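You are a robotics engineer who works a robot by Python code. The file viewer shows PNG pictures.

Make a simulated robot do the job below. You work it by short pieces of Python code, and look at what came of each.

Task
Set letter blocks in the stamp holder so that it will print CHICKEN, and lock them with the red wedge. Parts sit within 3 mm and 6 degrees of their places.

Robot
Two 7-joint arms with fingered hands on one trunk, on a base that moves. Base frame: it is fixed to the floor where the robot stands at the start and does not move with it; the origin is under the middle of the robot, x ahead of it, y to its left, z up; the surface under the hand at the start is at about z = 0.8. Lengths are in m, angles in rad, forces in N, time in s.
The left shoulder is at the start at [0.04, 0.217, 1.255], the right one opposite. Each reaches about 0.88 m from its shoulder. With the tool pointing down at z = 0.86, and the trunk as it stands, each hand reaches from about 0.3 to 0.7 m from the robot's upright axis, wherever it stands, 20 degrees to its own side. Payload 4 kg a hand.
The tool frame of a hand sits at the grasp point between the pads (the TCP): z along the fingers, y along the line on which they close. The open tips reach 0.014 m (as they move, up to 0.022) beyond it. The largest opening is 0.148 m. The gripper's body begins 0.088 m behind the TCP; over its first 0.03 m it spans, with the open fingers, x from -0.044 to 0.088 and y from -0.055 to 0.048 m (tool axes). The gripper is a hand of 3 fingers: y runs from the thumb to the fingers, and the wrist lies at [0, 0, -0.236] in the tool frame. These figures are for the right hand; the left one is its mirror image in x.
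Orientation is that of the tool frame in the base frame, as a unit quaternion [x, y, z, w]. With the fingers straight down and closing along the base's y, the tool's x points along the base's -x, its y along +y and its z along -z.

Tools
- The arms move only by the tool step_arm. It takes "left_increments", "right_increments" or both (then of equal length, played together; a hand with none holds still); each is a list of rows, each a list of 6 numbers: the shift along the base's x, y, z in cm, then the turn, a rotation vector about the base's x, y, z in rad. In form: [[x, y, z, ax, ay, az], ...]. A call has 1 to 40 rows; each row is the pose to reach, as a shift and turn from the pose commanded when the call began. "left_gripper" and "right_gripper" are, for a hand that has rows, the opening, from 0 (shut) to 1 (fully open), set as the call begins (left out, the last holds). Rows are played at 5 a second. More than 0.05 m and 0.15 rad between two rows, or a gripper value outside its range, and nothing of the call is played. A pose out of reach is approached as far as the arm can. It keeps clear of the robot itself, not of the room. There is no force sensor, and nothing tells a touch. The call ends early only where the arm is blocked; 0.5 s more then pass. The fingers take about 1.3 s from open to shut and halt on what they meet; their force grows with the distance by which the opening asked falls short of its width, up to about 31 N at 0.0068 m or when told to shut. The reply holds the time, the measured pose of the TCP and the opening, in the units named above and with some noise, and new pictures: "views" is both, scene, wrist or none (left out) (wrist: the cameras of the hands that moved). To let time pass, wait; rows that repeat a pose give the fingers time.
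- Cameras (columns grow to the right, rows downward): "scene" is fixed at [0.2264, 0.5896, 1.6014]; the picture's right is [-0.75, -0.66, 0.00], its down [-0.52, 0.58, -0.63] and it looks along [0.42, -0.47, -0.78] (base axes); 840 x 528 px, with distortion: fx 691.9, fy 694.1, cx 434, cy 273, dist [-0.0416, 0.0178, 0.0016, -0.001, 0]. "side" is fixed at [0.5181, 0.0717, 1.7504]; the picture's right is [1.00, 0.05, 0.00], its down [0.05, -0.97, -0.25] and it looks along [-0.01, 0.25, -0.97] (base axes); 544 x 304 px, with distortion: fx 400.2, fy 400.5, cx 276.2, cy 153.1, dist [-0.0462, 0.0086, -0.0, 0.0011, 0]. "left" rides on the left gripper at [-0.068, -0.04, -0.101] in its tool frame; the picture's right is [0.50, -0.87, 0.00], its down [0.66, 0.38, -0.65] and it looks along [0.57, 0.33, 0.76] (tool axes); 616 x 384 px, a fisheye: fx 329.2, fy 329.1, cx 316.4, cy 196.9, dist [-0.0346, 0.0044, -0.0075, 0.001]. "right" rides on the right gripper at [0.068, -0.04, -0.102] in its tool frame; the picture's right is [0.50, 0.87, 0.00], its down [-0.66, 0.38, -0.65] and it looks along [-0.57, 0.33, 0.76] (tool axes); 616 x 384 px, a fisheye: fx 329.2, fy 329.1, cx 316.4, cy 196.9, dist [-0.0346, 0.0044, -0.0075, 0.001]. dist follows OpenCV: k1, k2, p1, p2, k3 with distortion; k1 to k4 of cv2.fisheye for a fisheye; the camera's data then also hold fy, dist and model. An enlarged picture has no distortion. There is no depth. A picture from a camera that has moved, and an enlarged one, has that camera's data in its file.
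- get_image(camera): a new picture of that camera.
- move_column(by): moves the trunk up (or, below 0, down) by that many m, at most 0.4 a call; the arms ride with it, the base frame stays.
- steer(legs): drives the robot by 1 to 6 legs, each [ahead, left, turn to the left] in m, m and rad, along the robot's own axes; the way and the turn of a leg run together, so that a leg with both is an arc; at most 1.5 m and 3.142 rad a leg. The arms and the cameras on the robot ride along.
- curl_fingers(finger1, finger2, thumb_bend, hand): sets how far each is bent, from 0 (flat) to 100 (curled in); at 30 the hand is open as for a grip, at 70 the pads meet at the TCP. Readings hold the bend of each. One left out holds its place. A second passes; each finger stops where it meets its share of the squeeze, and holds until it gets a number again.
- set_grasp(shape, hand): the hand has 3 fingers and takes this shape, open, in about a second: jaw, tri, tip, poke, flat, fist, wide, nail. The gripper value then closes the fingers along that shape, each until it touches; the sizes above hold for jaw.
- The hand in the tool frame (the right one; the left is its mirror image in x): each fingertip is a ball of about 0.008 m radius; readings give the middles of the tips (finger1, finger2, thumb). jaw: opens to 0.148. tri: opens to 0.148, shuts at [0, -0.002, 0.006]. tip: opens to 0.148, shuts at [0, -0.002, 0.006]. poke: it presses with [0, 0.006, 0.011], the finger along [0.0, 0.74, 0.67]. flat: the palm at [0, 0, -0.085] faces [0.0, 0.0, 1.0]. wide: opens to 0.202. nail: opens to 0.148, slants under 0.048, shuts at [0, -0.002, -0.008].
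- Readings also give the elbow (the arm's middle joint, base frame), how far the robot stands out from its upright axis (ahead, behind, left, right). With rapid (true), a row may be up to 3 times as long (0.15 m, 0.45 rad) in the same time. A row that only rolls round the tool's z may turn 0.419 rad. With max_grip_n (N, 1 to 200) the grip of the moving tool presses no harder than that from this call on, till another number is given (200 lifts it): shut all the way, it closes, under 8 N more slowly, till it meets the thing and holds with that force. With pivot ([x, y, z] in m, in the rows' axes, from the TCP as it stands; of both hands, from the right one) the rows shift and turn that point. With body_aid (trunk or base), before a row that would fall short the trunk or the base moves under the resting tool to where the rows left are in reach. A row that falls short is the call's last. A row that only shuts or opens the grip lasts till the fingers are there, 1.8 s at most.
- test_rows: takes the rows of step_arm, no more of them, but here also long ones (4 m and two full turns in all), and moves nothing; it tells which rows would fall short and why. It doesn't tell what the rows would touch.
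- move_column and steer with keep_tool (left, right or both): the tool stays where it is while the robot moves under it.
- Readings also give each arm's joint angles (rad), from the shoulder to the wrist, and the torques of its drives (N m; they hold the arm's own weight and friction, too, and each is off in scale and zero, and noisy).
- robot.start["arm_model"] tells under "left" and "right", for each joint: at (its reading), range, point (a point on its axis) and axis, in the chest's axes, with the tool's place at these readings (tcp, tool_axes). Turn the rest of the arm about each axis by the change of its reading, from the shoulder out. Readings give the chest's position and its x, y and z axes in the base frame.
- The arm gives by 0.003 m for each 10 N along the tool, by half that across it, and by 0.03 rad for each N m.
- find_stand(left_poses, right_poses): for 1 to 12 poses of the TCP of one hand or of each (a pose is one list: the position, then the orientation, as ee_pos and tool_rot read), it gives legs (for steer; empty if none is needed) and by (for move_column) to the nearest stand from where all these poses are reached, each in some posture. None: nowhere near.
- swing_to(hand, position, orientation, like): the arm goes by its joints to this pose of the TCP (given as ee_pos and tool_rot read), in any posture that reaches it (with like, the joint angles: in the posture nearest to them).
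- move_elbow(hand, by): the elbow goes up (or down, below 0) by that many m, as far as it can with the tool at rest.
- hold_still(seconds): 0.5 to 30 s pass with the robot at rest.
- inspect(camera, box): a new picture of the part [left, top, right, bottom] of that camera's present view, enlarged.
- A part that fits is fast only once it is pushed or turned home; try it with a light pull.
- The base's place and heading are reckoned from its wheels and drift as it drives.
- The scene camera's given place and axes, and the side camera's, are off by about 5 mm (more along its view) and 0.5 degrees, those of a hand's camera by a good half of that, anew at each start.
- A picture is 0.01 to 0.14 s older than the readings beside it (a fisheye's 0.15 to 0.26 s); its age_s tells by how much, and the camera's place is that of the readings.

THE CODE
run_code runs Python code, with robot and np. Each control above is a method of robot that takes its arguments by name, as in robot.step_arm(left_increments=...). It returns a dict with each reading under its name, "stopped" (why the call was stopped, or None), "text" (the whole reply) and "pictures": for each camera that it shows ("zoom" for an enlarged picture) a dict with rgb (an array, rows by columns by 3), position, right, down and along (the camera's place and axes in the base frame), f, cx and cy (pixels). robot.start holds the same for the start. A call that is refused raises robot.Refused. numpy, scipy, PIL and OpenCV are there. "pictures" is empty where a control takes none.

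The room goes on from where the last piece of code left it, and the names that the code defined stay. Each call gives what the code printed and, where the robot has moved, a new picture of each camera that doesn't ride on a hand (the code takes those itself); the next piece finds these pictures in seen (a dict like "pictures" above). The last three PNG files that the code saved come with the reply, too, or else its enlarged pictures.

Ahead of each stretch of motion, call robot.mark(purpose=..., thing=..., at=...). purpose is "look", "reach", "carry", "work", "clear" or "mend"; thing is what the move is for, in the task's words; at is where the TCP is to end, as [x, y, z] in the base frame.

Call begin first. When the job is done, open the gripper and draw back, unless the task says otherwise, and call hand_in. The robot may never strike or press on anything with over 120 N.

Request:
begin()

```text
The code runs in /workdir/runs/start0.
time_s: 0.0
left_ee_pos: [0.3529, 0.3767, 1.0939]
left_tool_rot: [0.0, 1.0, -0.001, -0.001]
left_grip_width: 0.1478
left_shape: jaw
left_bend: [30.0, 30.0, 30.0]
left_fingertips: [[-0.0709, 0.0416, 0.0062], [0.0705, 0.0408, 0.0063], [-0.0004, -0.0819, 0.0063]]
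left_joint angles: [-0.372, 2.077, 0.314, 2.194, -1.651, 1.449, -1.25]
left_joint torques: [8.5, 11.56, 6.07, -2.2, 0.0, 0.01, 0.01]
left_elbow: [0.1318, 0.5333, 1.4184]
right_ee_pos: [0.3806, 0.0483, 1.121]
right_tool_rot: [0.002, 1.0, -0.001, -0.001]
right_grip_width: 0.1477
right_shape: jaw
right_bend: [30.0, 30.0, 30.0]
right_fingertips: [[0.0713, 0.0409, 0.0055], [-0.0712, 0.0407, 0.0065], [0.0004, -0.0815, 0.0059]]
right_joint angles: [1.611, 0.087, -1.269, 1.861, -2.32, 2.351, 2.492]
right_joint torques: [18.15, 1.0, 5.5, -0.87, -0.06, -0.05, -0.43]
right_elbow: [0.405, -0.2191, 1.2789]
trunk travel left (down, up): [-0.425, 0.081]
robot x, y, heading: [-0.0005, -0.0021, 0.002]
stands out: [0.478, 0.276, 0.615, 0.285]
chest position: [0.0058, 0.0016, 1.2543]
chest axes: [[1.0, 0.0, -0.0038], [0.0, 1.0, -0.0019], [0.0038, 0.0019, 1.0]]
at 0 s; pictures: scene, side
```

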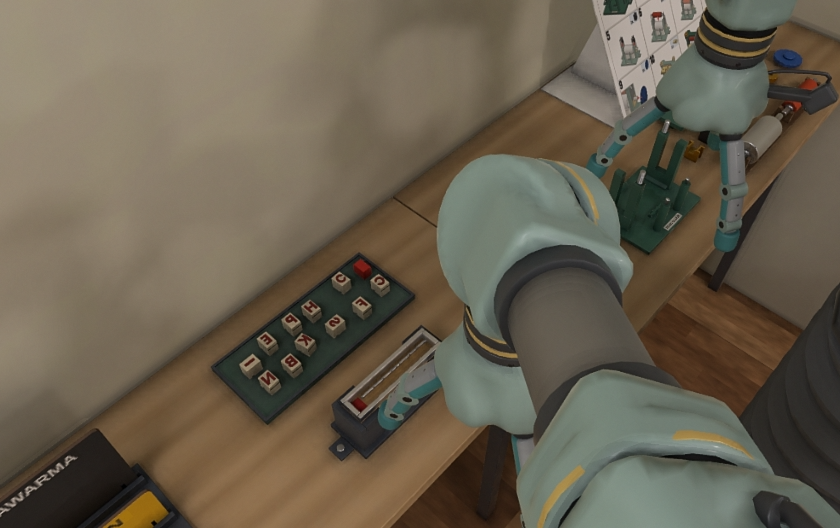

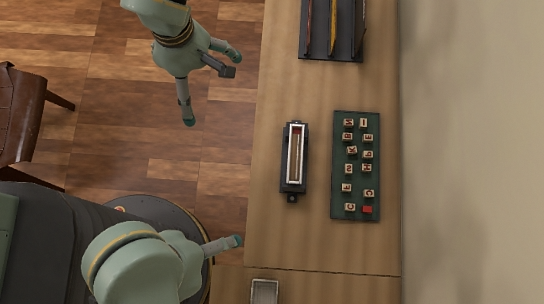

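```python
print(robot.start.keys())
print(robot.start['text'])
r=robot.inspect(camera='side', box=[270,100,400,230])
print(r.keys()); print(r['text'])
r=robot.inspect(camera='scene', box=[205,245,425,430])
print(r['text'])
r=robot.inspect(camera='scene', box=[315,315,465,470])
print(r['text'])
```

```text
dict_keys(['stopped', 'text', 'time_s', 'left_ee_pos', 'left_tool_rot', 'left_grip_width', 'left_shape', 'left_bend', 'left_fingertips', 'left_joint angles', 'left_joint torques', 'left_elbow', 'right_ee_pos', 'right_tool_rot', 'right_grip_width', 'right_shape', 'right_bend', 'right_fingertips', 'right_joint angles', 'right_joint torques', 'right_elbow', 'trunk travel left (down, up)', 'robot x, y, heading', 'stands out', 'chest position', 'chest axes', 'pictures', 'arm_model'])
time_s: 0.0
left_ee_pos: [0.3529, 0.3767, 1.0939]
left_tool_rot: [0.0, 1.0, -0.001, -0.001]
left_grip_width: 0.1478
left_shape: jaw
left_bend: [30.0, 30.0, 30.0]
left_fingertips: [[-0.0709, 0.0416, 0.0062], [0.0705, 0.0408, 0.0063], [-0.0004, -0.0819, 0.0063]]
left_joint angles: [-0.372, 2.077, 0.314, 2.194, -1.651, 1.449, -1.25]
left_joint torques: [8.5, 11.56, 6.07, -2.2, 0.0, 0.01, 0.01]
left_elbow: [0.1318, 0.5333, 1.4184]
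right_ee_pos: [0.3806, 0.0483, 1.121]
right_tool_rot: [0.002, 1.0, -0.001, -0.001]
right_grip_width: 0.1477
right_shape: jaw
right_bend: [30.0, 30.0, 30.0]
right_fingertips: [[0.0713, 0.0409, 0.0055], [-0.0712, 0.0407, 0.0065], [0.0004, -0.0815, 0.0059]]
right_joint angles: [1.611, 0.087, -1.269, 1.861, -2.32, 2.351, 2.492]
right_joint torques: [18.15, 1.0, 5.5, -0.87, -0.06, -0.05, -0.43]
right_elbow: [0.405, -0.2191, 1.2789]
trunk travel left (down, up): [-0.425, 0.081]
robot x, y, heading: [-0.0005, -0.0021, 0.002]
stands out: [0.478, 0.276, 0.615, 0.285]
chest position: [0.0058, 0.0016, 1.2543]
chest axes: [[1.0, 0.0, -0.0038], [0.0, 1.0, -0.0019], [0.0038, 0.0019, 1.0]]
dict_keys(['stopped', 'text', '2.35 times; it has an f, cx and cy of its own', 'pictures'])
2.35 times; it has an f, cx and cy of its own
2.84 times; it has an f, cx and cy of its own
3.39 times; it has an f, cx and cy of its own
at 0 s; pictures: 002_zoom.png, 003_zoom.png, 004_zoom.png
```

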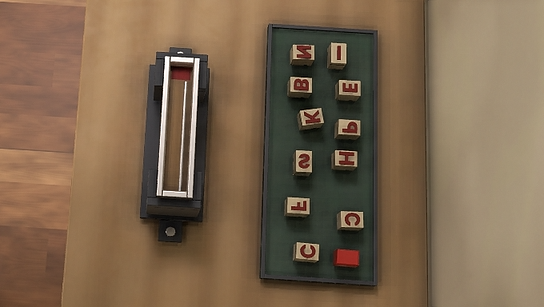

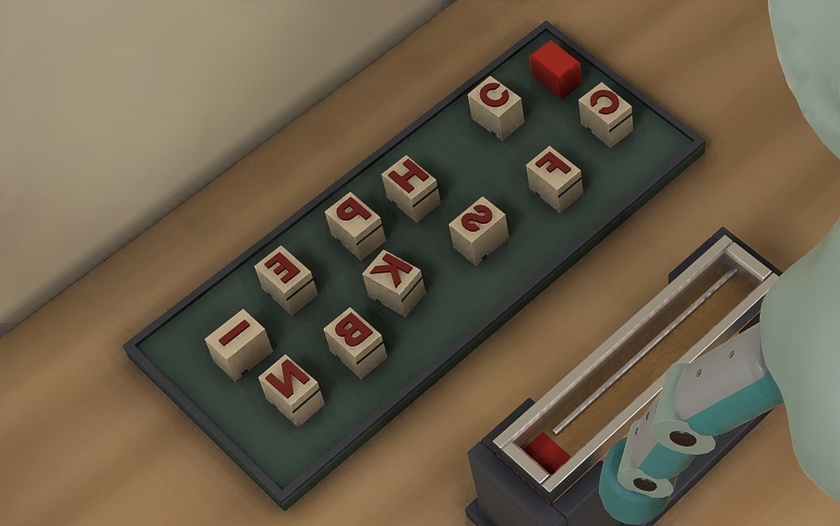

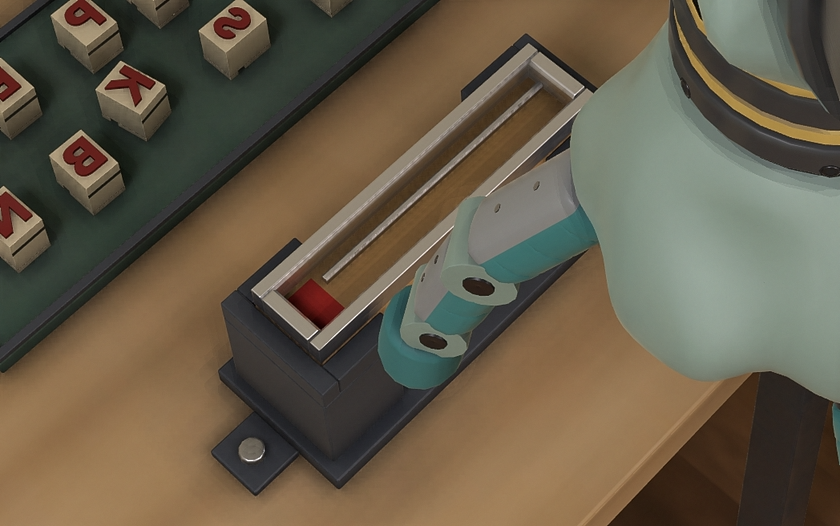

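```python
import pickle, cv2
from PIL import Image
def save(p,name): Image.fromarray(p['rgb']).save(name)
Z={}
def insp(cam,box,name=None):
    r=robot.inspect(camera=cam, box=box); p=r['pictures']['zoom']
    if name: Z[name]=p
    return p
p=insp('side',[275,115,315,205],'s_h')
print({k:v for k,v in p.items() if k!='rgb'}, p['rgb'].shape)
p=insp('side',[325,110,385,170],'s_t1')
p=insp('side',[325,165,385,225],'s_t2')
```

```text
{'position': array([0.5181, 0.0717, 1.7504]), 'right': array([0.9986, 0.0531, 0.    ]), 'down': array([ 0.0514, -0.967 , -0.2494]), 'along': array([-0.0132,  0.2491, -0.9684]), 'f': 1367.0, 'cx': 207.6, 'cy': 129.9, 'age_s': 0.053} (307, 544, 3)
at 0 s; pictures: 005_zoom.png, 006_zoom.png, 007_zoom.png
```

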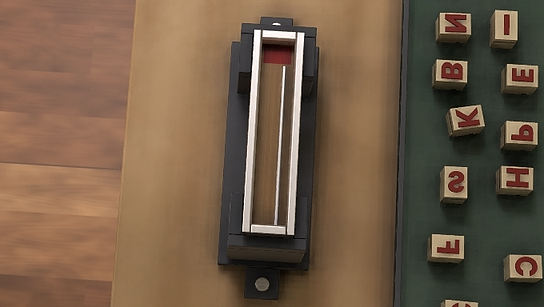

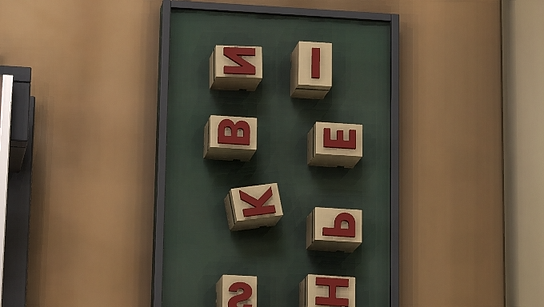

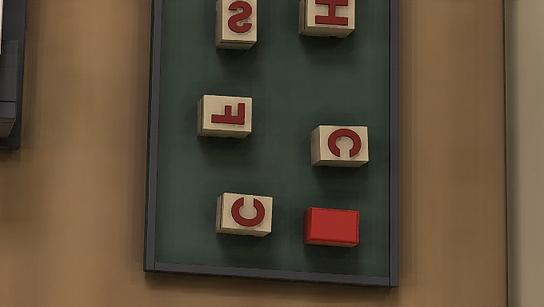

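```python
p=insp('scene',[230,315,330,400],'c_t1')
p=insp('scene',[315,250,405,330],'c_t2')
p=insp('scene',[330,370,400,430],'c_h1')
```

```text
at 0 s; pictures: 008_zoom.png, 009_zoom.png, 010_zoom.png
```

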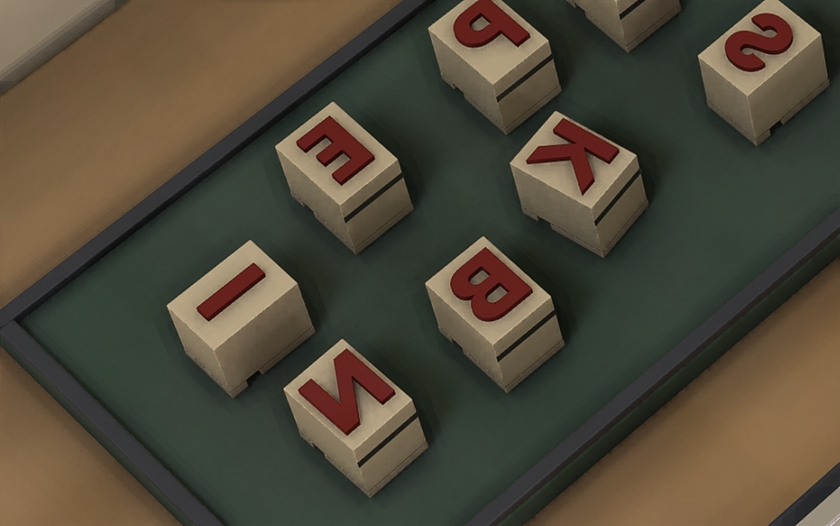

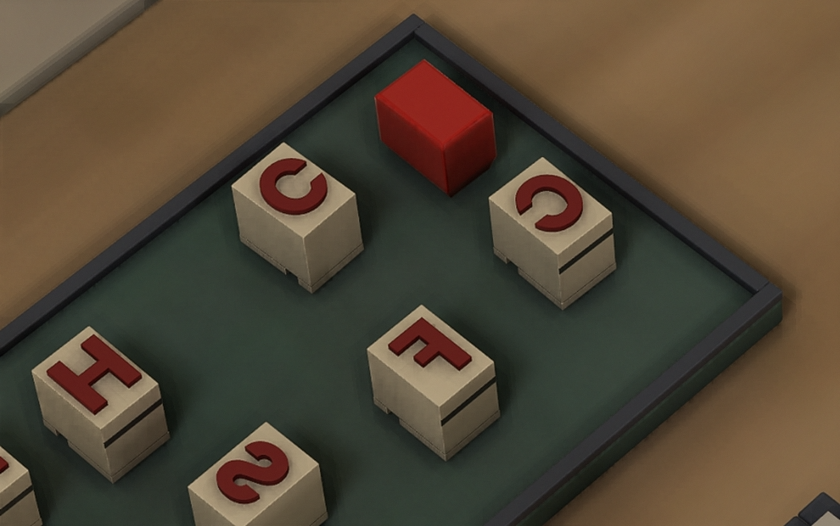

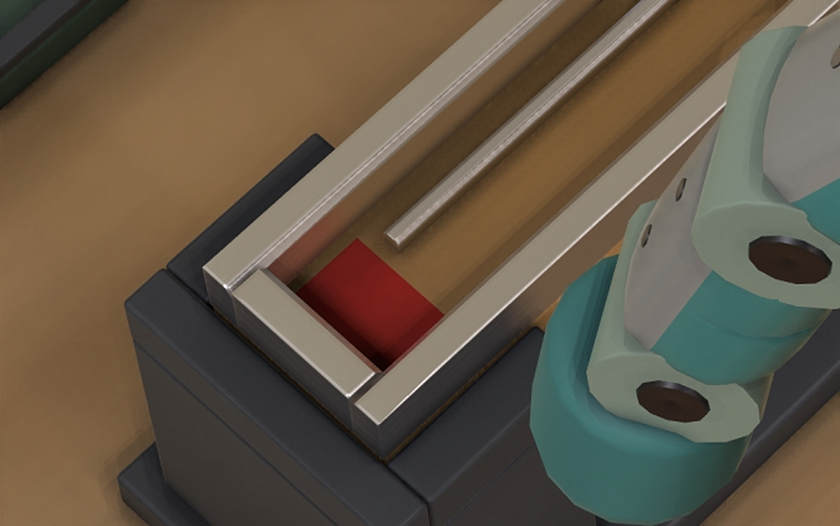

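```python
for c in ['left','right']:
    r=robot.get_image(camera=c); p=r['pictures'][c]; Z[c+'0']=p; save(p,c+'0.png')
    print({k:v for k,v in p.items() if k!='rgb'})
print(robot.start['arm_model'])
print({k:v for k,v in robot.start['pictures']['scene'].items() if k!='rgb'})
```

```text
{'position': array([0.4214, 0.3371, 1.1971]), 'right': array([-0.4995, -0.8663,  0.0025]), 'down': array([-0.6545,  0.3793,  0.6539]), 'along': array([-0.5674,  0.3251, -0.7566]), 'f': 329.2, 'cx': 316.4, 'cy': 196.9, 'fy': 329.1, 'dist': array([-0.0346,  0.0044, -0.0075,  0.001 ]), 'model': 'fisheye', 'age_s': 0.179}
{'position': array([0.3119, 0.0081, 1.2226]), 'right': array([-0.499 ,  0.8666, -0.0021]), 'down': array([0.6556, 0.3791, 0.653 ]), 'along': array([ 0.5667,  0.3245, -0.7573]), 'f': 329.2, 'cx': 316.4, 'cy': 196.9, 'fy': 329.1, 'dist': array([-0.0346,  0.0044, -0.0075,  0.001 ]), 'model': 'fisheye', 'age_s': 0.223}
{'left': {'at': [-0.37228, 2.07729, 0.31416, 2.19353, -1.65195, 1.44845, -1.25], 'range': [[-1.15192, 2.96706], [-0.40143, 2.56563], [-2.56563, 2.56563], [0.03491, 2.51327], [-2.86234, 2.86234], [-2.86234, 2.86234], [-3.00197, 3.00197]], 'point': [[0.0352, 0.144, 0.0012], [0.0352, 0.2141, 0.0014], [0.0543, 0.3099, 0.0511], [0.1286, 0.5287, 0.1645], [0.2122, 0.4913, 0.1439], [0.344, 0.3721, 0.0799], [0.3443, 0.3722, 0.0249]], 'axis': [[0.0, -1.0, -0.0019], [0.9329, 0.0007, -0.3602], [-0.1747, -0.8736, -0.4542], [-0.0114, 0.463, -0.8863], [-0.6978, 0.6312, 0.3387], [0.2699, 0.8203, 0.5043], [-0.0067, -0.0028, 1.0]], 'slides': [False, False, False, False, False, False, False], 'tcp': [0.3455, 0.3727, -0.1557], 'tool_axes': [[-1.0, 0.0004, -0.0067], [0.0004, 1.0, 0.0028], [0.0067, 0.0028, -1.0]]}, 'right': {'at': [1.61076, 0.08796, -1.26833, 1.8607, -2.32024, 2.35166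, 2.49216], 'range': [[-1.15192, 2.96706], [-0.40143, 2.56563], [-2.56563, 2.56563], [0.03491, 2.51327], [-2.86234, 2.86234], [-2.86234, 2.86234], [-3.00197, 3.00197]], 'point': [[0.0352, -0.1488, 0.0007], [0.0352, -0.219, 0.0005], [0.1442, -0.2286, 0.0053], [0.4008, -0.2225, 0.0255], [0.4108, -0.1337, 0.0541], [0.3698, 0.0431, 0.1066], [0.3702, 0.0432, 0.0516]], 'axis': [[0.0, -1.0, -0.0019], [0.0439, 0.0019, -0.999], [0.9952, -0.0879, 0.0435], [-0.068, -0.2985, 0.952], [-0.2168, 0.9358, 0.2779], [-0.6857, 0.5253, -0.5039], [0.0069, 0.0019, -1.0]], 'slides': [False, False, False, False, False, False, False], 'tcp': [0.3715, 0.0435, -0.1291], 'tool_axes': [[-1.0, 0.001, -0.0069], [0.001, 1.0, 0.0019], [0.0069, 0.0019, -1.0]]}}
{'position': array([0.2264, 0.5896, 1.6014]), 'right': array([-0.7472, -0.6646,  0.    ]), 'down': array([-0.5169,  0.5811, -0.6286]), 'along': array([ 0.4178, -0.4697, -0.7777]), 'f': 691.9, 'cx': 434.0, 'cy': 273.0, 'fy': 694.1, 'dist': array([-0.0416,  0.0178,  0.0016, -0.001 ,  0.    ]), 'model': 'radial', 'age_s': 0.048}
at 0 s; pictures: left0.png, right0.png
```

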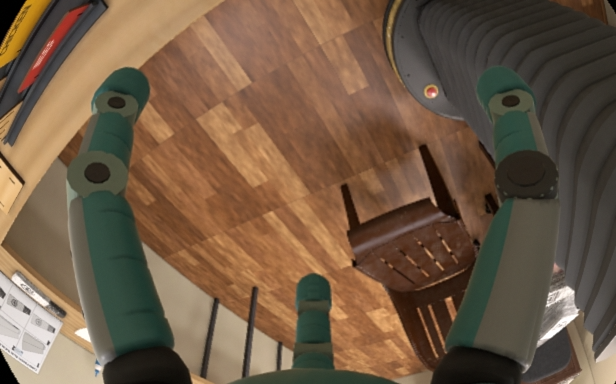

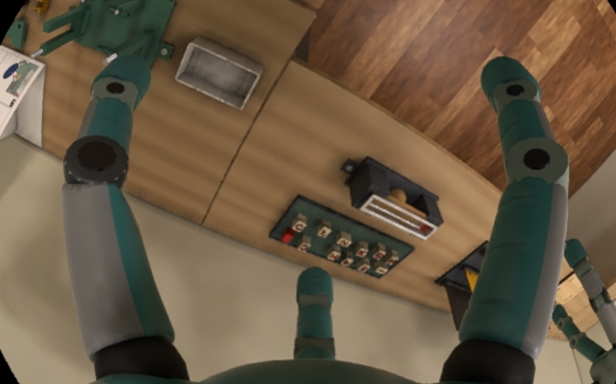

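```python
p=insp('right',[340,150,450,245],'r_h'); print({k:v for k,v in p.items() if k!='rgb'})
p=insp('right',[265,190,420,285],'r_t')
p=insp('scene',[365,355,455,440],'c_f')
```

```text
{'position': array([0.3119, 0.0081, 1.2226]), 'right': array([-0.499 ,  0.8666, -0.0021]), 'down': array([0.6556, 0.3791, 0.653 ]), 'along': array([ 0.5667,  0.3245, -0.7573]), 'f': 1691.8, 'cx': -121.8, 'cy': 304.4, 'age_s': 0.223}
at 0 s; pictures: 013_zoom.png, 014_zoom.png, 015_zoom.png
```

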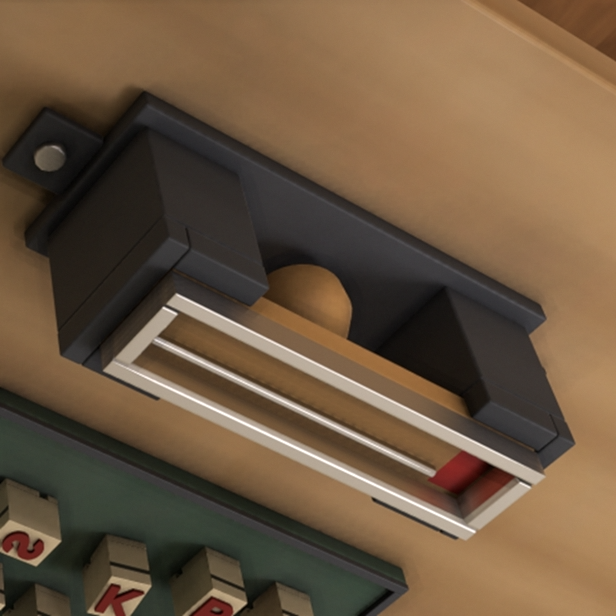

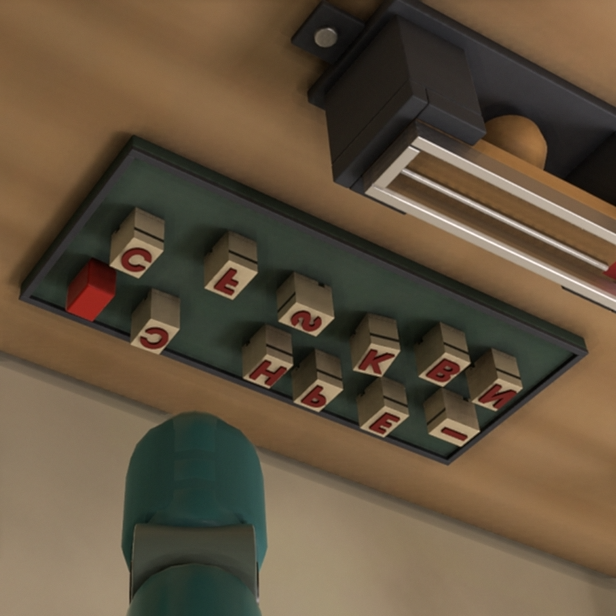

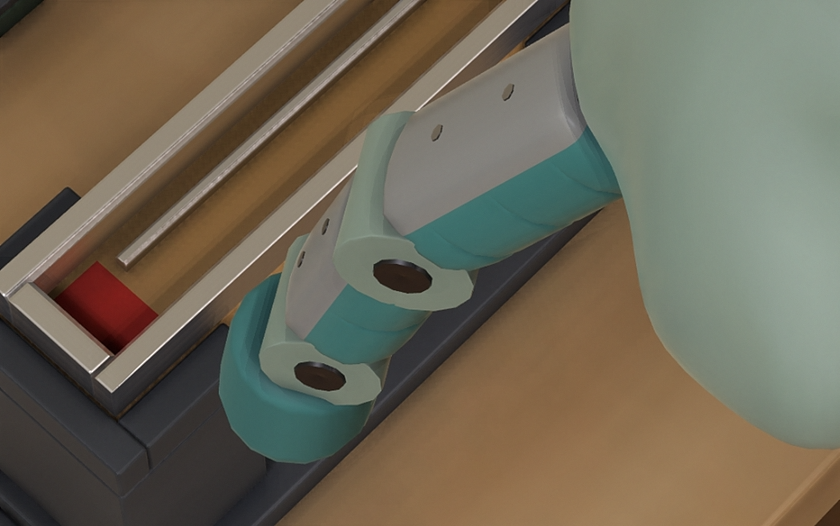

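```python
from scipy.spatial.transform import Rotation as Rot
from scipy.optimize import least_squares
np.set_printoptions(precision=4,suppress=True,linewidth=160)
def camR(p): 
    R=np.array([p['right'],p['down'],p['along']],float); u,s,vt=np.linalg.svd(R); return u@vt
def ray(p,uv):
    x=(uv[0]-p['cx'])/p['f']; y=(uv[1]-p['cy'])/p.get('fy',p['f'])
    if 'dist' in p:
        K=np.eye(3); pt=np.array([[[x,y]]],float)
        if p['model']=='fisheye': x,y=cv2.fisheye.undistortPoints(pt,K,np.array(p['dist'],float))[0,0]
        else: x,y=cv2.undistortPoints(pt,K,np.array(p['dist'],float))[0,0]
    d=camR(p).T@np.array([x,y,1.]); return np.array(p['position'],float), d/np.linalg.norm(d)
def proj(p,X):
    X=np.atleast_2d(X); c=(X-p['position'])@camR(p).T
    x=c[:,0]/c[:,2]; y=c[:,1]/c[:,2]
    if 'dist' in p:
        k=p['dist']
        if p['model']=='fisheye':
            r=np.hypot(c[:,0],c[:,1]); th=np.arctan2(r,c[:,2]); thd=th*(1+k[0]*th**2+k[1]*th**4+k[2]*th**6+k[3]*th**8)
            x=c[:,0]/np.maximum(r,1e-9)*thd; y=c[:,1]/np.maximum(r,1e-9)*thd
        else:
            r2=x*x+y*y; rad=1+k[0]*r2+k[1]*r2**2+k[4]*r2**3
            x,y=x*rad+2*k[2]*x*y+k[3]*(r2+2*x*x), y*rad+k[2]*(r2+2*y*y)+2*k[3]*x*y
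    return np.stack([x*p['f']+p['cx'], y*p.get('fy',p['f'])+p['cy']],1)
def onz(p,uv,z):
    o,d=ray(p,uv); return o+d*(z-o[2])/d[2]
def tri(obs):
    A=np.zeros((3,3)); b=np.zeros(3); rs=[]
    for p,uv in obs:
        o,d=ray(p,uv); M=np.eye(3)-np.outer(d,d); A+=M; b+=M@o; rs.append((o,M))
    X=np.linalg.solve(A,b); return X,[round(float(np.linalg.norm(M@(X-o))*1000),1) for o,M in rs]
for k,p in Z.items(): print(k,p['f'],p['cx'],p['cy'],p['rgb'].shape)
Z['c_h']=insp('scene',[315,315,465,470])
Z['c_t']=insp('scene',[205,245,425,430])
# holder outer top corners
print(tri([(Z['c_h'],(251,290)),(Z['s_h'],(304,32)),(Z['r_h'],(468,539))]))
print(tri([(Z['c_h'],(319,350)),(Z['s_h'],(254,30)),(Z['r_h'],(545,477))]))
print(tri([(Z['c_h'],(529,43)),(Z['s_h'],(294,236)),(Z['r_h'],(103,371))]))
print(tri([(Z['s_h'],(243,233)),(Z['r_h'],(176,294))]))
print('rib end',tri([(Z['c_h'],(326,278)),(Z['s_h'],(285,66)),(Z['r_h'],(434,473))]))
print('tray',tri([(Z['c_t'],(547,21)),(Z['s_t2'],(398,278)),(Z['r_t'],(20,297))]))
print('tray',tri([(Z['c_t'],(124,347)),(Z['s_t1'],(399,14)),(Z['r_t'],(448,464))]))
print('E',tri([(Z['c_t1'],(338,150)),(Z['s_t1'],(340,138)),(Z['r_t'],(384,421))]))
print('C1',tri([(Z['c_t2'],(550,203)),(Z['s_t2'],(248,212)),(Z['r_t'],(136,259))]))
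```

```text
s_h 1367.0 207.6 129.9 (307, 544, 3)
s_t1 2044.7 -131.7 220.6 (307, 544, 3)
s_t2 2039.0 -130.7 -60.6 (307, 544, 3)
c_t1 4277.3 1374.0 -258.8 (526, 840, 3)
c_t2 4555.8 907.5 151.4 (526, 840, 3)
c_h1 6063.6 1025.2 -847.8 (526, 840, 3)
left0 329.2 316.4 196.9 (384, 616, 3)
right0 329.2 316.4 196.9 (384, 616, 3)
r_h 1691.8 -121.8 304.4 (616, 616, 3)
r_t 1237.7 200.0 144.5 (616, 616, 3)
c_f 4281.7 568.6 -505.9 (526, 840, 3)
(array([0.569 , 0.368 , 0.8717]), [3.4, 2.0, 2.6])
(array([0.5354, 0.3679, 0.8718]), [2.9, 2.0, 2.0])
(array([0.5668, 0.2277, 0.8723]), [3.1, 1.9, 2.7])
(array([0.5332, 0.2301, 0.8672]), [0.5, 0.5])
rib end (array([0.5568, 0.3452, 0.8643]), [3.0, 1.9, 2.6])
tray (array([0.7553, 0.1615, 0.8119]), [5.2, 5.3, 5.4])
tray (array([0.7608, 0.4293, 0.8102]), [4.5, 3.2, 3.1])
E (array([0.727 , 0.3579, 0.8295]), [4.7, 3.3, 3.6])
C1 (array([0.6839, 0.1881, 0.8304]), [4.2, 3.0, 3.6])
at 0 s; pictures: 016_zoom.png, 017_zoom.png
```

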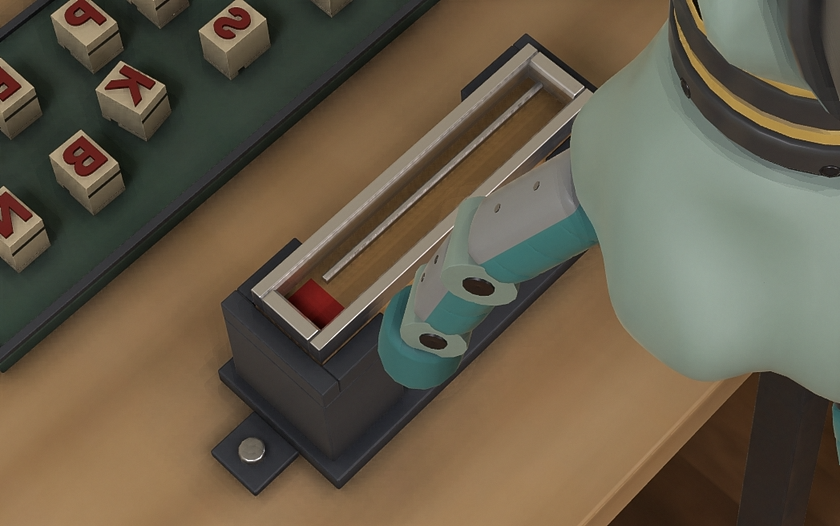

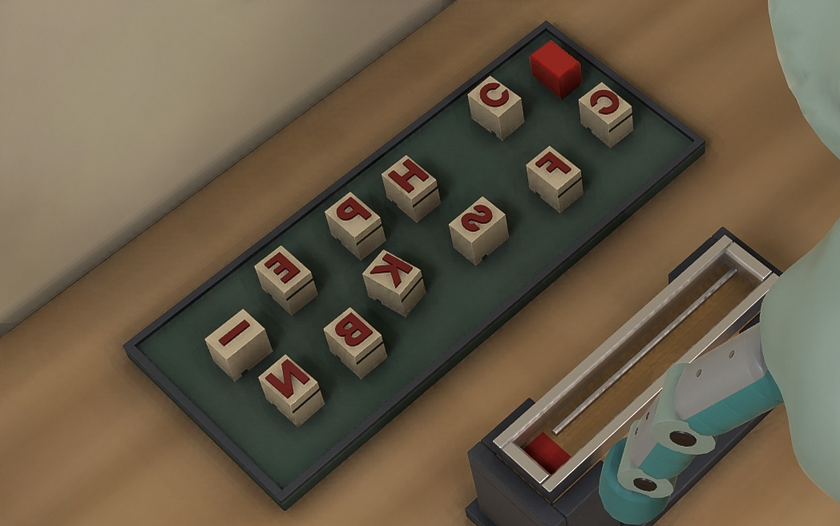

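```python
def boxpts(cx,cy,yaw,a,b,z0,z1):
    c,s=np.cos(yaw),np.sin(yaw); out={}
    for sx in (1,-1):
        for sy in (1,-1):
            for k,z in (('t',z1),('b',z0)):
                out[(sx,sy,k)]=np.array([cx+c*sx*a/2-s*sy*b/2, cy+s*sx*a/2+c*sy*b/2, z])
    return out
def fitbox(p,obs,z0,x0):
    def f(v):
        B=boxpts(v[0],v[1],v[2],v[3],v[4],z0,z0+v[5])
        return np.concatenate([proj(p,B[k])[0]-np.array(uv) for k,uv in obs.items()])
    r=least_squares(f,x0); return r.x, np.abs(r.fun).max()
print('E',fitbox(Z['c_t1'],{(1,-1,'t'):(333,101),(1,1,'t'):(276,146),(-1,1,'t'):(343,204),(-1,-1,'t'):(399,158),(-1,1,'b'):(357,254),(-1,-1,'b'):(413,208)},0.806,[.72,.36,0,.02,.015,.02]))
print('N',fitbox(Z['c_t1'],{(1,-1,'t'):(344,338),(1,1,'t'):(284,388),(-1,1,'t'):(356,450),(-1,-1,'t'):(414,400),(-1,1,'b'):(370,497),(-1,-1,'b'):(428,447)},0.806,[.72,.36,0,.02,.015,.02]))
print('C2',fitbox(Z['c_t2'],{(1,-1,'t'):(285,142),(1,1,'t'):(231,185),(-1,1,'t'):(303,237),(-1,-1,'t'):(356,194),(-1,1,'b'):(312,294),(-1,-1,'b'):(364,249)},0.806,[.72,.36,0,.02,.015,.02]))
print('W',fitbox(Z['c_t2'],{(1,-1,'t'):(425,60),(1,1,'t'):(375,98),(-1,1,'t'):(444,150),(-1,-1,'t'):(494,112),(-1,1,'b'):(449,196),(-1,-1,'b'):(496,158)},0.806,[.72,.36,0,.02,.015,.02]))
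p=insp('scene',[348,255,378,283],'c_w')
p=insp('side',[355,198,380,220],'s_w')
p=insp('right',[275,222,305,252],'r_w')
```

```text
E (array([ 0.7348,  0.3557, -0.0079,  0.0222,  0.0157,  0.0197]), np.float64(1.630610629398916))
N (array([0.6866, 0.3926, 0.0023, 0.0224, 0.0158, 0.0192]), np.float64(1.7784694564775236))
C2 (array([0.7357, 0.2179, 0.0126, 0.0221, 0.0161, 0.0199]), np.float64(0.6830124200023135))
W (array([ 0.7323,  0.1789, -0.024 ,  0.022 ,  0.0149,  0.0162]), np.float64(1.7321299290056231))
at 0 s; pictures: 018_zoom.png, 019_zoom.png, 020_zoom.png
```

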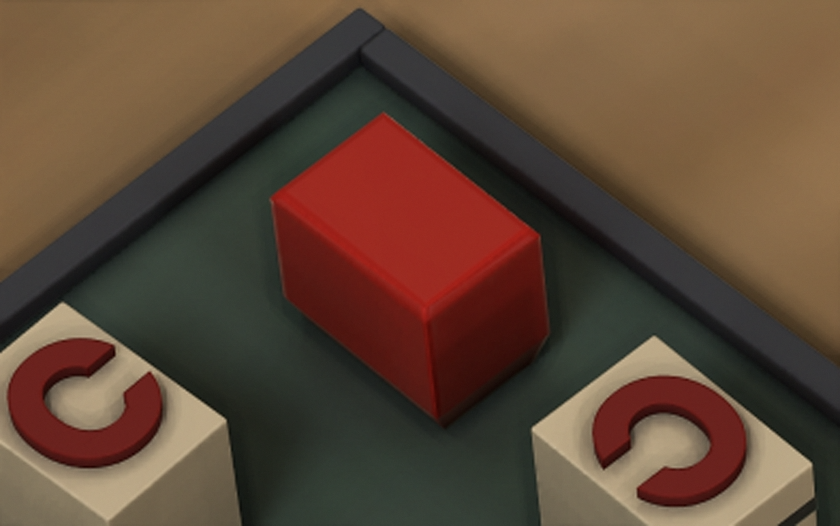

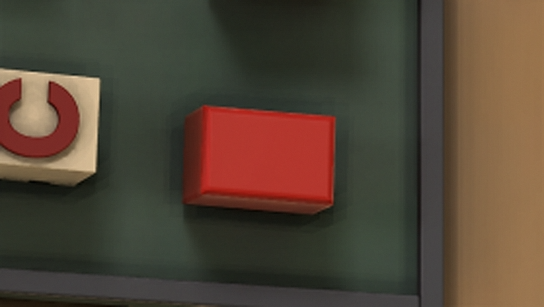

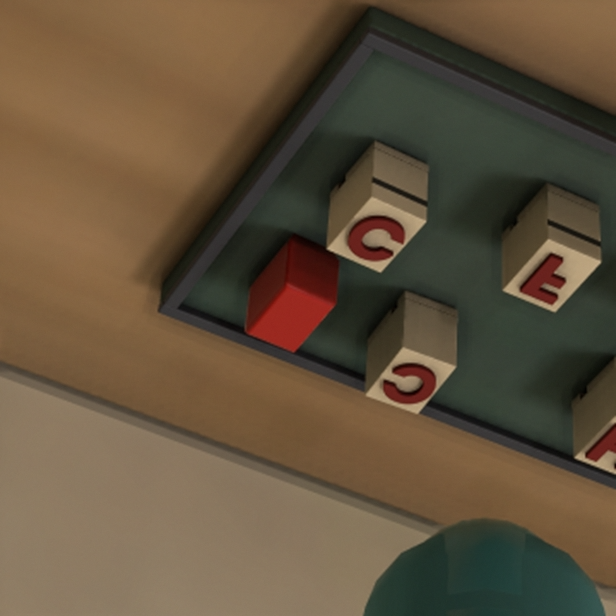

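```python
p=insp('right',[470,45,560,135],'r_f1'); 
p=insp('right',[280,255,350,325],'r_f2'); 
p=insp('side',[195,220,255,265],'s_f'); 
st=robot.start
for h in ['right']:
    R=Rot.from_quat(st[h+'_tool_rot']); tips=np.array(st[h+'_ee_pos'])+R.apply(st[h+'_fingertips'])
    print(tips)
    for n in ['r_f1','r_f2','s_f']: print(n,Z[n]['f'],proj(Z[n],tips), np.linalg.norm(tips-Z[n]['position'],axis=1))
```

```text
[[ 0.3095  0.0895  1.1156]
 [ 0.4519  0.0887  1.1143]
 [ 0.3799 -0.0332  1.1153]]
r_f1 1122.8 [[  182.6762   366.8956]
 [ -577.8603  1106.3125]
 [-1312.2825   362.4574]] [0.1345 0.1945 0.1336]
r_f2 2297.9 [[ 1877.4313 -1254.5524]
 [  320.9324   258.7234]
 [-1182.1212 -1263.6355]] [0.1345 0.1945 0.1336]
s_f 2698.6 [[-280.8737  114.4255]
 [ 335.967   151.6493]
 [ -36.9792  703.1307]] [0.6685 0.6398 0.6584]
at 0 s; pictures: 021_zoom.png, 022_zoom.png, 023_zoom.png
```

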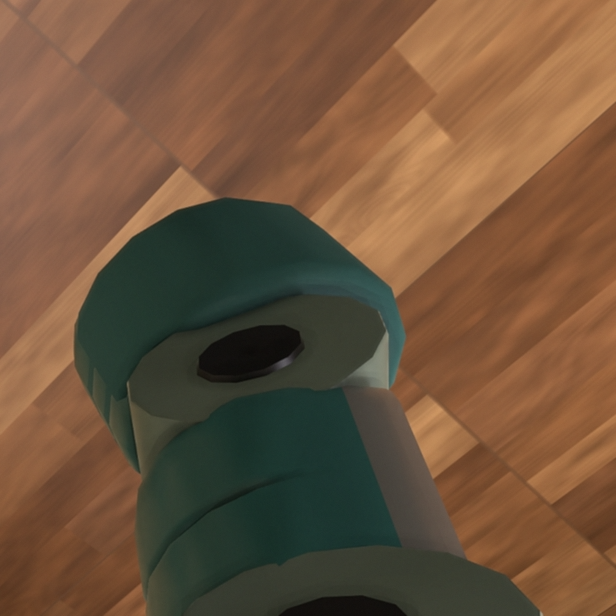

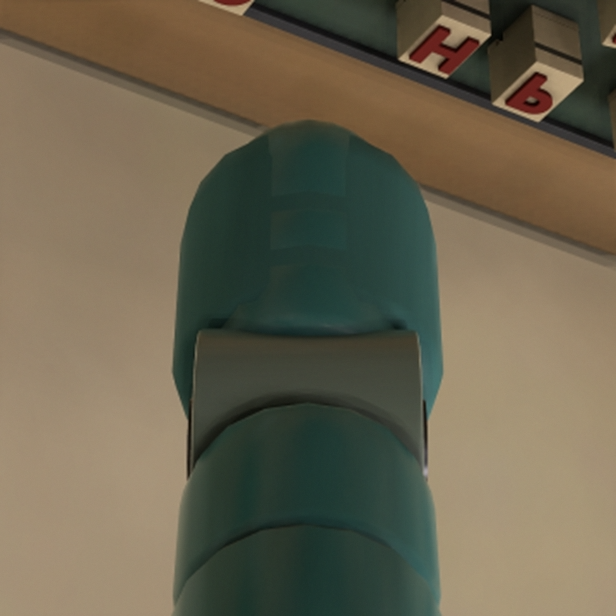

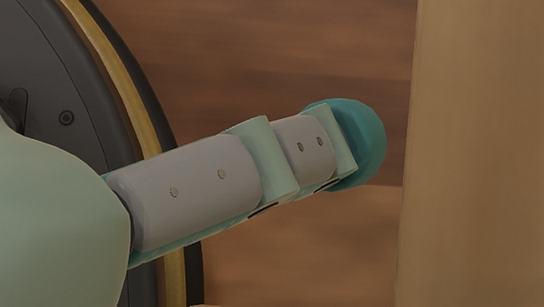

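```python
S0=robot.start['pictures']['scene']; D0=robot.start['pictures']['side']; R0=Z['right0']
print('seam far',tri([(S0,(394,197)),(D0,(400,275)),(R0,(203,225))]))
print('seam near',tri([(D0,(244,265)),(R0,(293,58))]))
for uv in [(400,10),(400,150),(400,275),(264,10),(250,150),(298,58),(362,62)]: print(uv,onz(D0,uv,0.8))
p=insp('side',[370,230,440,300],'s_wall')
p=insp('scene',[340,150,460,240],'c_wall')
p=insp('right',[150,170,260,280],'r_wall')
```

```text
seam far (array([0.8022, 0.0383, 0.8045]), [5.7, 5.3, 5.8])
seam near (array([0.4434, 0.0459, 0.772 ]), [0.8, 0.8])
(400, 10) [0.8208 0.7365 0.8   ]
(400, 150) [0.8095 0.3402 0.8   ]
(400, 275) [0.8034 0.0435 0.8   ]
(264, 10) [0.4505 0.7152 0.8   ]
(250, 150) [0.4404 0.3206 0.8   ]
(298, 58) [0.5484 0.5759 0.8   ]
(362, 62) [0.7161 0.5736 0.8   ]
at 0 s; pictures: 024_zoom.png, 025_zoom.png, 026_zoom.png
```

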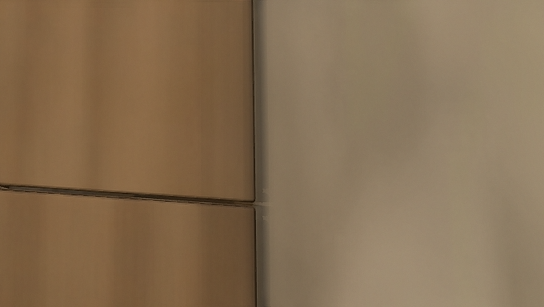

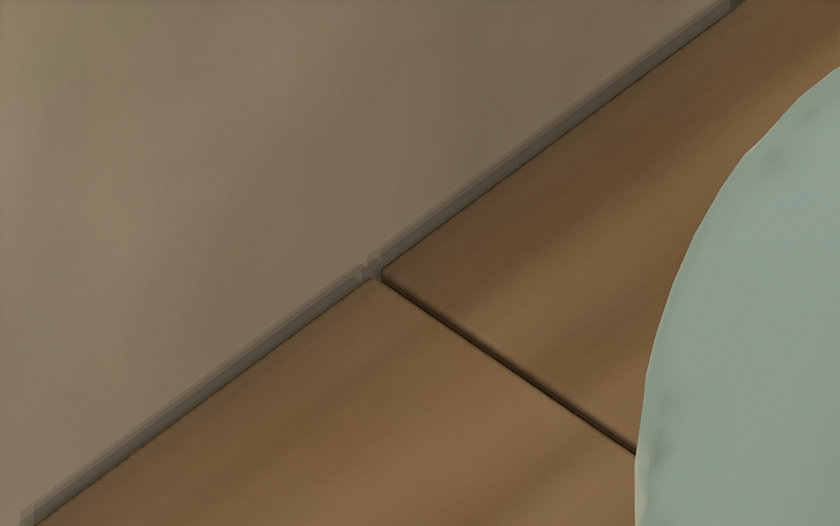

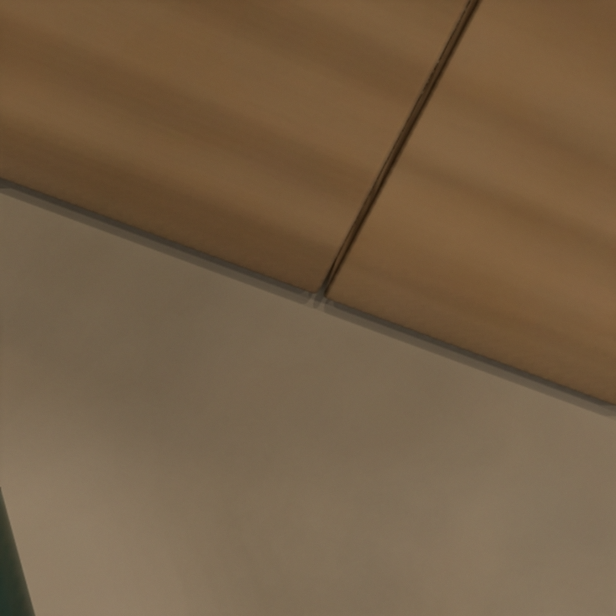

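```python
Rd=Rot.from_quat([0,1,0,0])
def Raz(az,tilt=0):
    # az: azimuth (deg) of the left hand's camera side; tilt leans the hand toward the camera side
    a=np.radians(az); ax=np.array([-np.sin(a),np.cos(a),0])
    return Rot.from_rotvec(ax*np.radians(tilt))*Rot.from_euler('z',az+30,degrees=True)*Rd
def pose(p,R): return [float(x) for x in p]+[float(x) for x in R.as_quat()]
P=[pose([.73,.17,.82],Raz(90)),pose([.73,.38,.82],Raz(90)),pose([.73,.23,.82],Raz(-90)),pose([.55,.23,.87],Raz(90)),pose([.55,.35,.87],Raz(90)),pose([.55,.23,.95],Raz(90)),pose([.73,.38,.95],Raz(90)),pose([.55,.28,.87],Raz(0))]
r=robot.find_stand(left_poses=P); print(r['text'])
AM=robot.start['arm_model']['left']
def fk(q):
    pts=np.array(AM['point']); ax=np.array(AM['axis']); ax=ax/np.linalg.norm(ax,axis=1)[:,None]
    T=np.eye(4); P=[]
    for i in range(7):
        P.append((T@np.r_[pts[i],1])[:3])
        Ri=Rot.from_rotvec(ax[i]*(q[i]-AM['at'][i])).as_matrix(); Ti=np.eye(4); Ti[:3,:3]=Ri; Ti[:3,3]=pts[i]-Ri@pts[i]; T=T@Ti
    return (T@np.r_[AM['tcp'],1])[:3], T[:3,:3]@np.array(AM['tool_axes']).T, np.array(P)
rng=np.array(AM['range'])
def ik(p,R,chest,q0):
    def f(q):
        x,M,_=fk(q); return np.r_[(x+chest-p)*10,(Rot.from_matrix(M)*R.inv()).as_rotvec()*2,(q-q0)*0.01]
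    r=least_squares(f,np.clip(q0,rng[:,0]+1e-3,rng[:,1]-1e-3),bounds=(rng[:,0],rng[:,1])); return r.x,np.linalg.norm(r.fun[:3])/10
q0=np.array(AM['at'])
pts=np.array(AM['point']); print(np.linalg.norm(pts[3]-pts[1]),np.linalg.norm(pts[5]-pts[3]))
for ch in ([0.146,0.0,1.254],[0.146,0.05,1.15],[0.146,0.0,1.15],[0.126,0.05,1.10]):
    print(ch); q=q0
    for p,az in [([.55,.23,.95],90),([.55,.23,.87],90),([.55,.35,.87],90),([.73,.38,.82],90),([.73,.17,.82],90),([.73,.23,.82],0),([.73,.23,.82],-90)]:
        q,e=ik(np.array(p),Raz(az),np.array(ch),q); print(p,az,q.round(2),round(e,4),(fk(q)[2][3]+ch).round(2))
```

```text
legs: [[0.15, 0.15, 0.0], [0.0, 0.0, -0.262]]
by: -0.1
0.3664673655320484 0.2794241936554528
[0.146, 0.0, 1.254]
[0.55, 0.23, 0.95] 90 [-1.15  2.45  0.71  2.12 -1.86  1.07  1.52] 0.0 [0.46 0.43 1.36]
[0.55, 0.23, 0.87] 90 [-1.15  2.57  0.4   2.09 -1.89  0.61  1.76] 0.026 [0.48 0.4  1.36]
[0.55, 0.35, 0.87] 90 [-1.15  2.41  0.27  1.93 -1.72  0.62  1.35] 0.0 [0.45 0.45 1.34]
[0.73, 0.38, 0.82] 90 [-1.15  2.57  0.15  1.57 -0.98  0.37  0.76] 0.0899 [0.48 0.41 1.36]
[0.73, 0.17, 0.82] 90 [-1.15  2.57  0.46  1.81 -1.55  0.43  1.44] 0.1359 [0.48 0.4  1.36]
[0.73, 0.23, 0.82] 0 [-1.15  2.57  0.38  1.75 -1.44  0.42 -0.28] 0.1162 [0.48 0.4  1.36]
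[0.73, 0.23, 0.82] -90 [-1.15  2.57  0.38  1.75 -1.44  0.42 -1.85] 0.1162 [0.48 0.4  1.36]
[0.146, 0.05, 1.15]
[0.55, 0.23, 0.95] 90 [-0.91  2.57  0.78  2.13 -1.56  1.16  1.44] 0.0 [0.45 0.44 1.33]
[0.55, 0.23, 0.87] 90 [-1.13  2.57  0.79  2.13 -1.8   1.1   1.61] 0.0 [0.48 0.45 1.27]
[0.55, 0.35, 0.87] 90 [-1.01  2.28  0.6   2.09 -1.79  1.12  1.25] 0.0 [0.41 0.53 1.26]
[0.73, 0.38, 0.82] 90 [-1.15  2.57  0.42  1.46 -1.16  0.79  0.73] 0.0296 [0.48 0.45 1.26]
[0.73, 0.17, 0.82] 90 [-1.15  2.57  0.71  1.79 -1.54  0.7   1.36] 0.0908 [0.48 0.45 1.26]
[0.73, 0.23, 0.82] 0 [-1.15  2.57  0.64  1.71 -1.47  0.74 -0.36] 0.067 [0.48 0.45 1.26]
[0.73, 0.23, 0.82] -90 [-1.15  2.57  0.64  1.71 -1.47  0.74 -1.93] 0.067 [0.48 0.45 1.26]
[0.146, 0.0, 1.15]
[0.55, 0.23, 0.95] 90 [-0.83  2.48  0.64  2.13 -1.54  1.13  1.31] 0.0 [0.42 0.42 1.34]
[0.55, 0.23, 0.87] 90 [-1.03  2.5   0.61  2.13 -1.73  0.98  1.5 ] 0.0 [0.45 0.42 1.29]
[0.55, 0.35, 0.87] 90 [-0.9   2.24  0.42  2.04 -1.7   1.03  1.09] 0.0 [0.38 0.49 1.28]
[0.73, 0.38, 0.82] 90 [-1.15  2.57  0.31  1.36 -1.    0.79  0.53] 0.0251 [0.48 0.41 1.25]
[0.73, 0.17, 0.82] 90 [-1.15  2.57  0.65  1.73 -1.49  0.73  1.24] 0.0706 [0.48 0.4  1.26]
[0.73, 0.23, 0.82] 0 [-1.15  2.57  0.58  1.64 -1.39  0.76 -0.5 ] 0.0508 [0.48 0.4  1.26]
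[0.73, 0.23, 0.82] -90 [-1.15  2.57  0.58  1.64 -1.39  0.76 -2.07] 0.0508 [0.48 0.4  1.26]
[0.126, 0.05, 1.1]
[0.55, 0.23, 0.95] 90 [-0.84  2.57  0.83  2.02 -1.46  1.29  1.26] 0.0 [0.41 0.44 1.3 ]
[0.55, 0.23, 0.87] 90 [-1.03  2.57  0.81  2.06 -1.64  1.17  1.44] 0.0 [0.44 0.44 1.25]
[0.55, 0.35, 0.87] 90 [-0.92  2.3   0.64  2.03 -1.67  1.23  1.1 ] 0.0 [0.38 0.53 1.24]
[0.73, 0.38, 0.82] 90 [-1.15  2.57  0.54  1.33 -1.21  1.02  0.61] 0.0201 [0.46 0.45 1.21]
[0.73, 0.17, 0.82] 90 [-1.15  2.57  0.81  1.71 -1.52  0.85  1.24] 0.0764 [0.46 0.44 1.21]
[0.73, 0.23, 0.82] 0 [-1.15  2.57  0.76  1.62 -1.47  0.91 -0.48] 0.0541 [0.46 0.45 1.21]
[0.73, 0.23, 0.82] -90 [-1.15  2.57  0.76  1.62 -1.47  0.91 -2.05] 0.0541 [0.46 0.45 1.21]
at 0 s; pictures: scene, side
```

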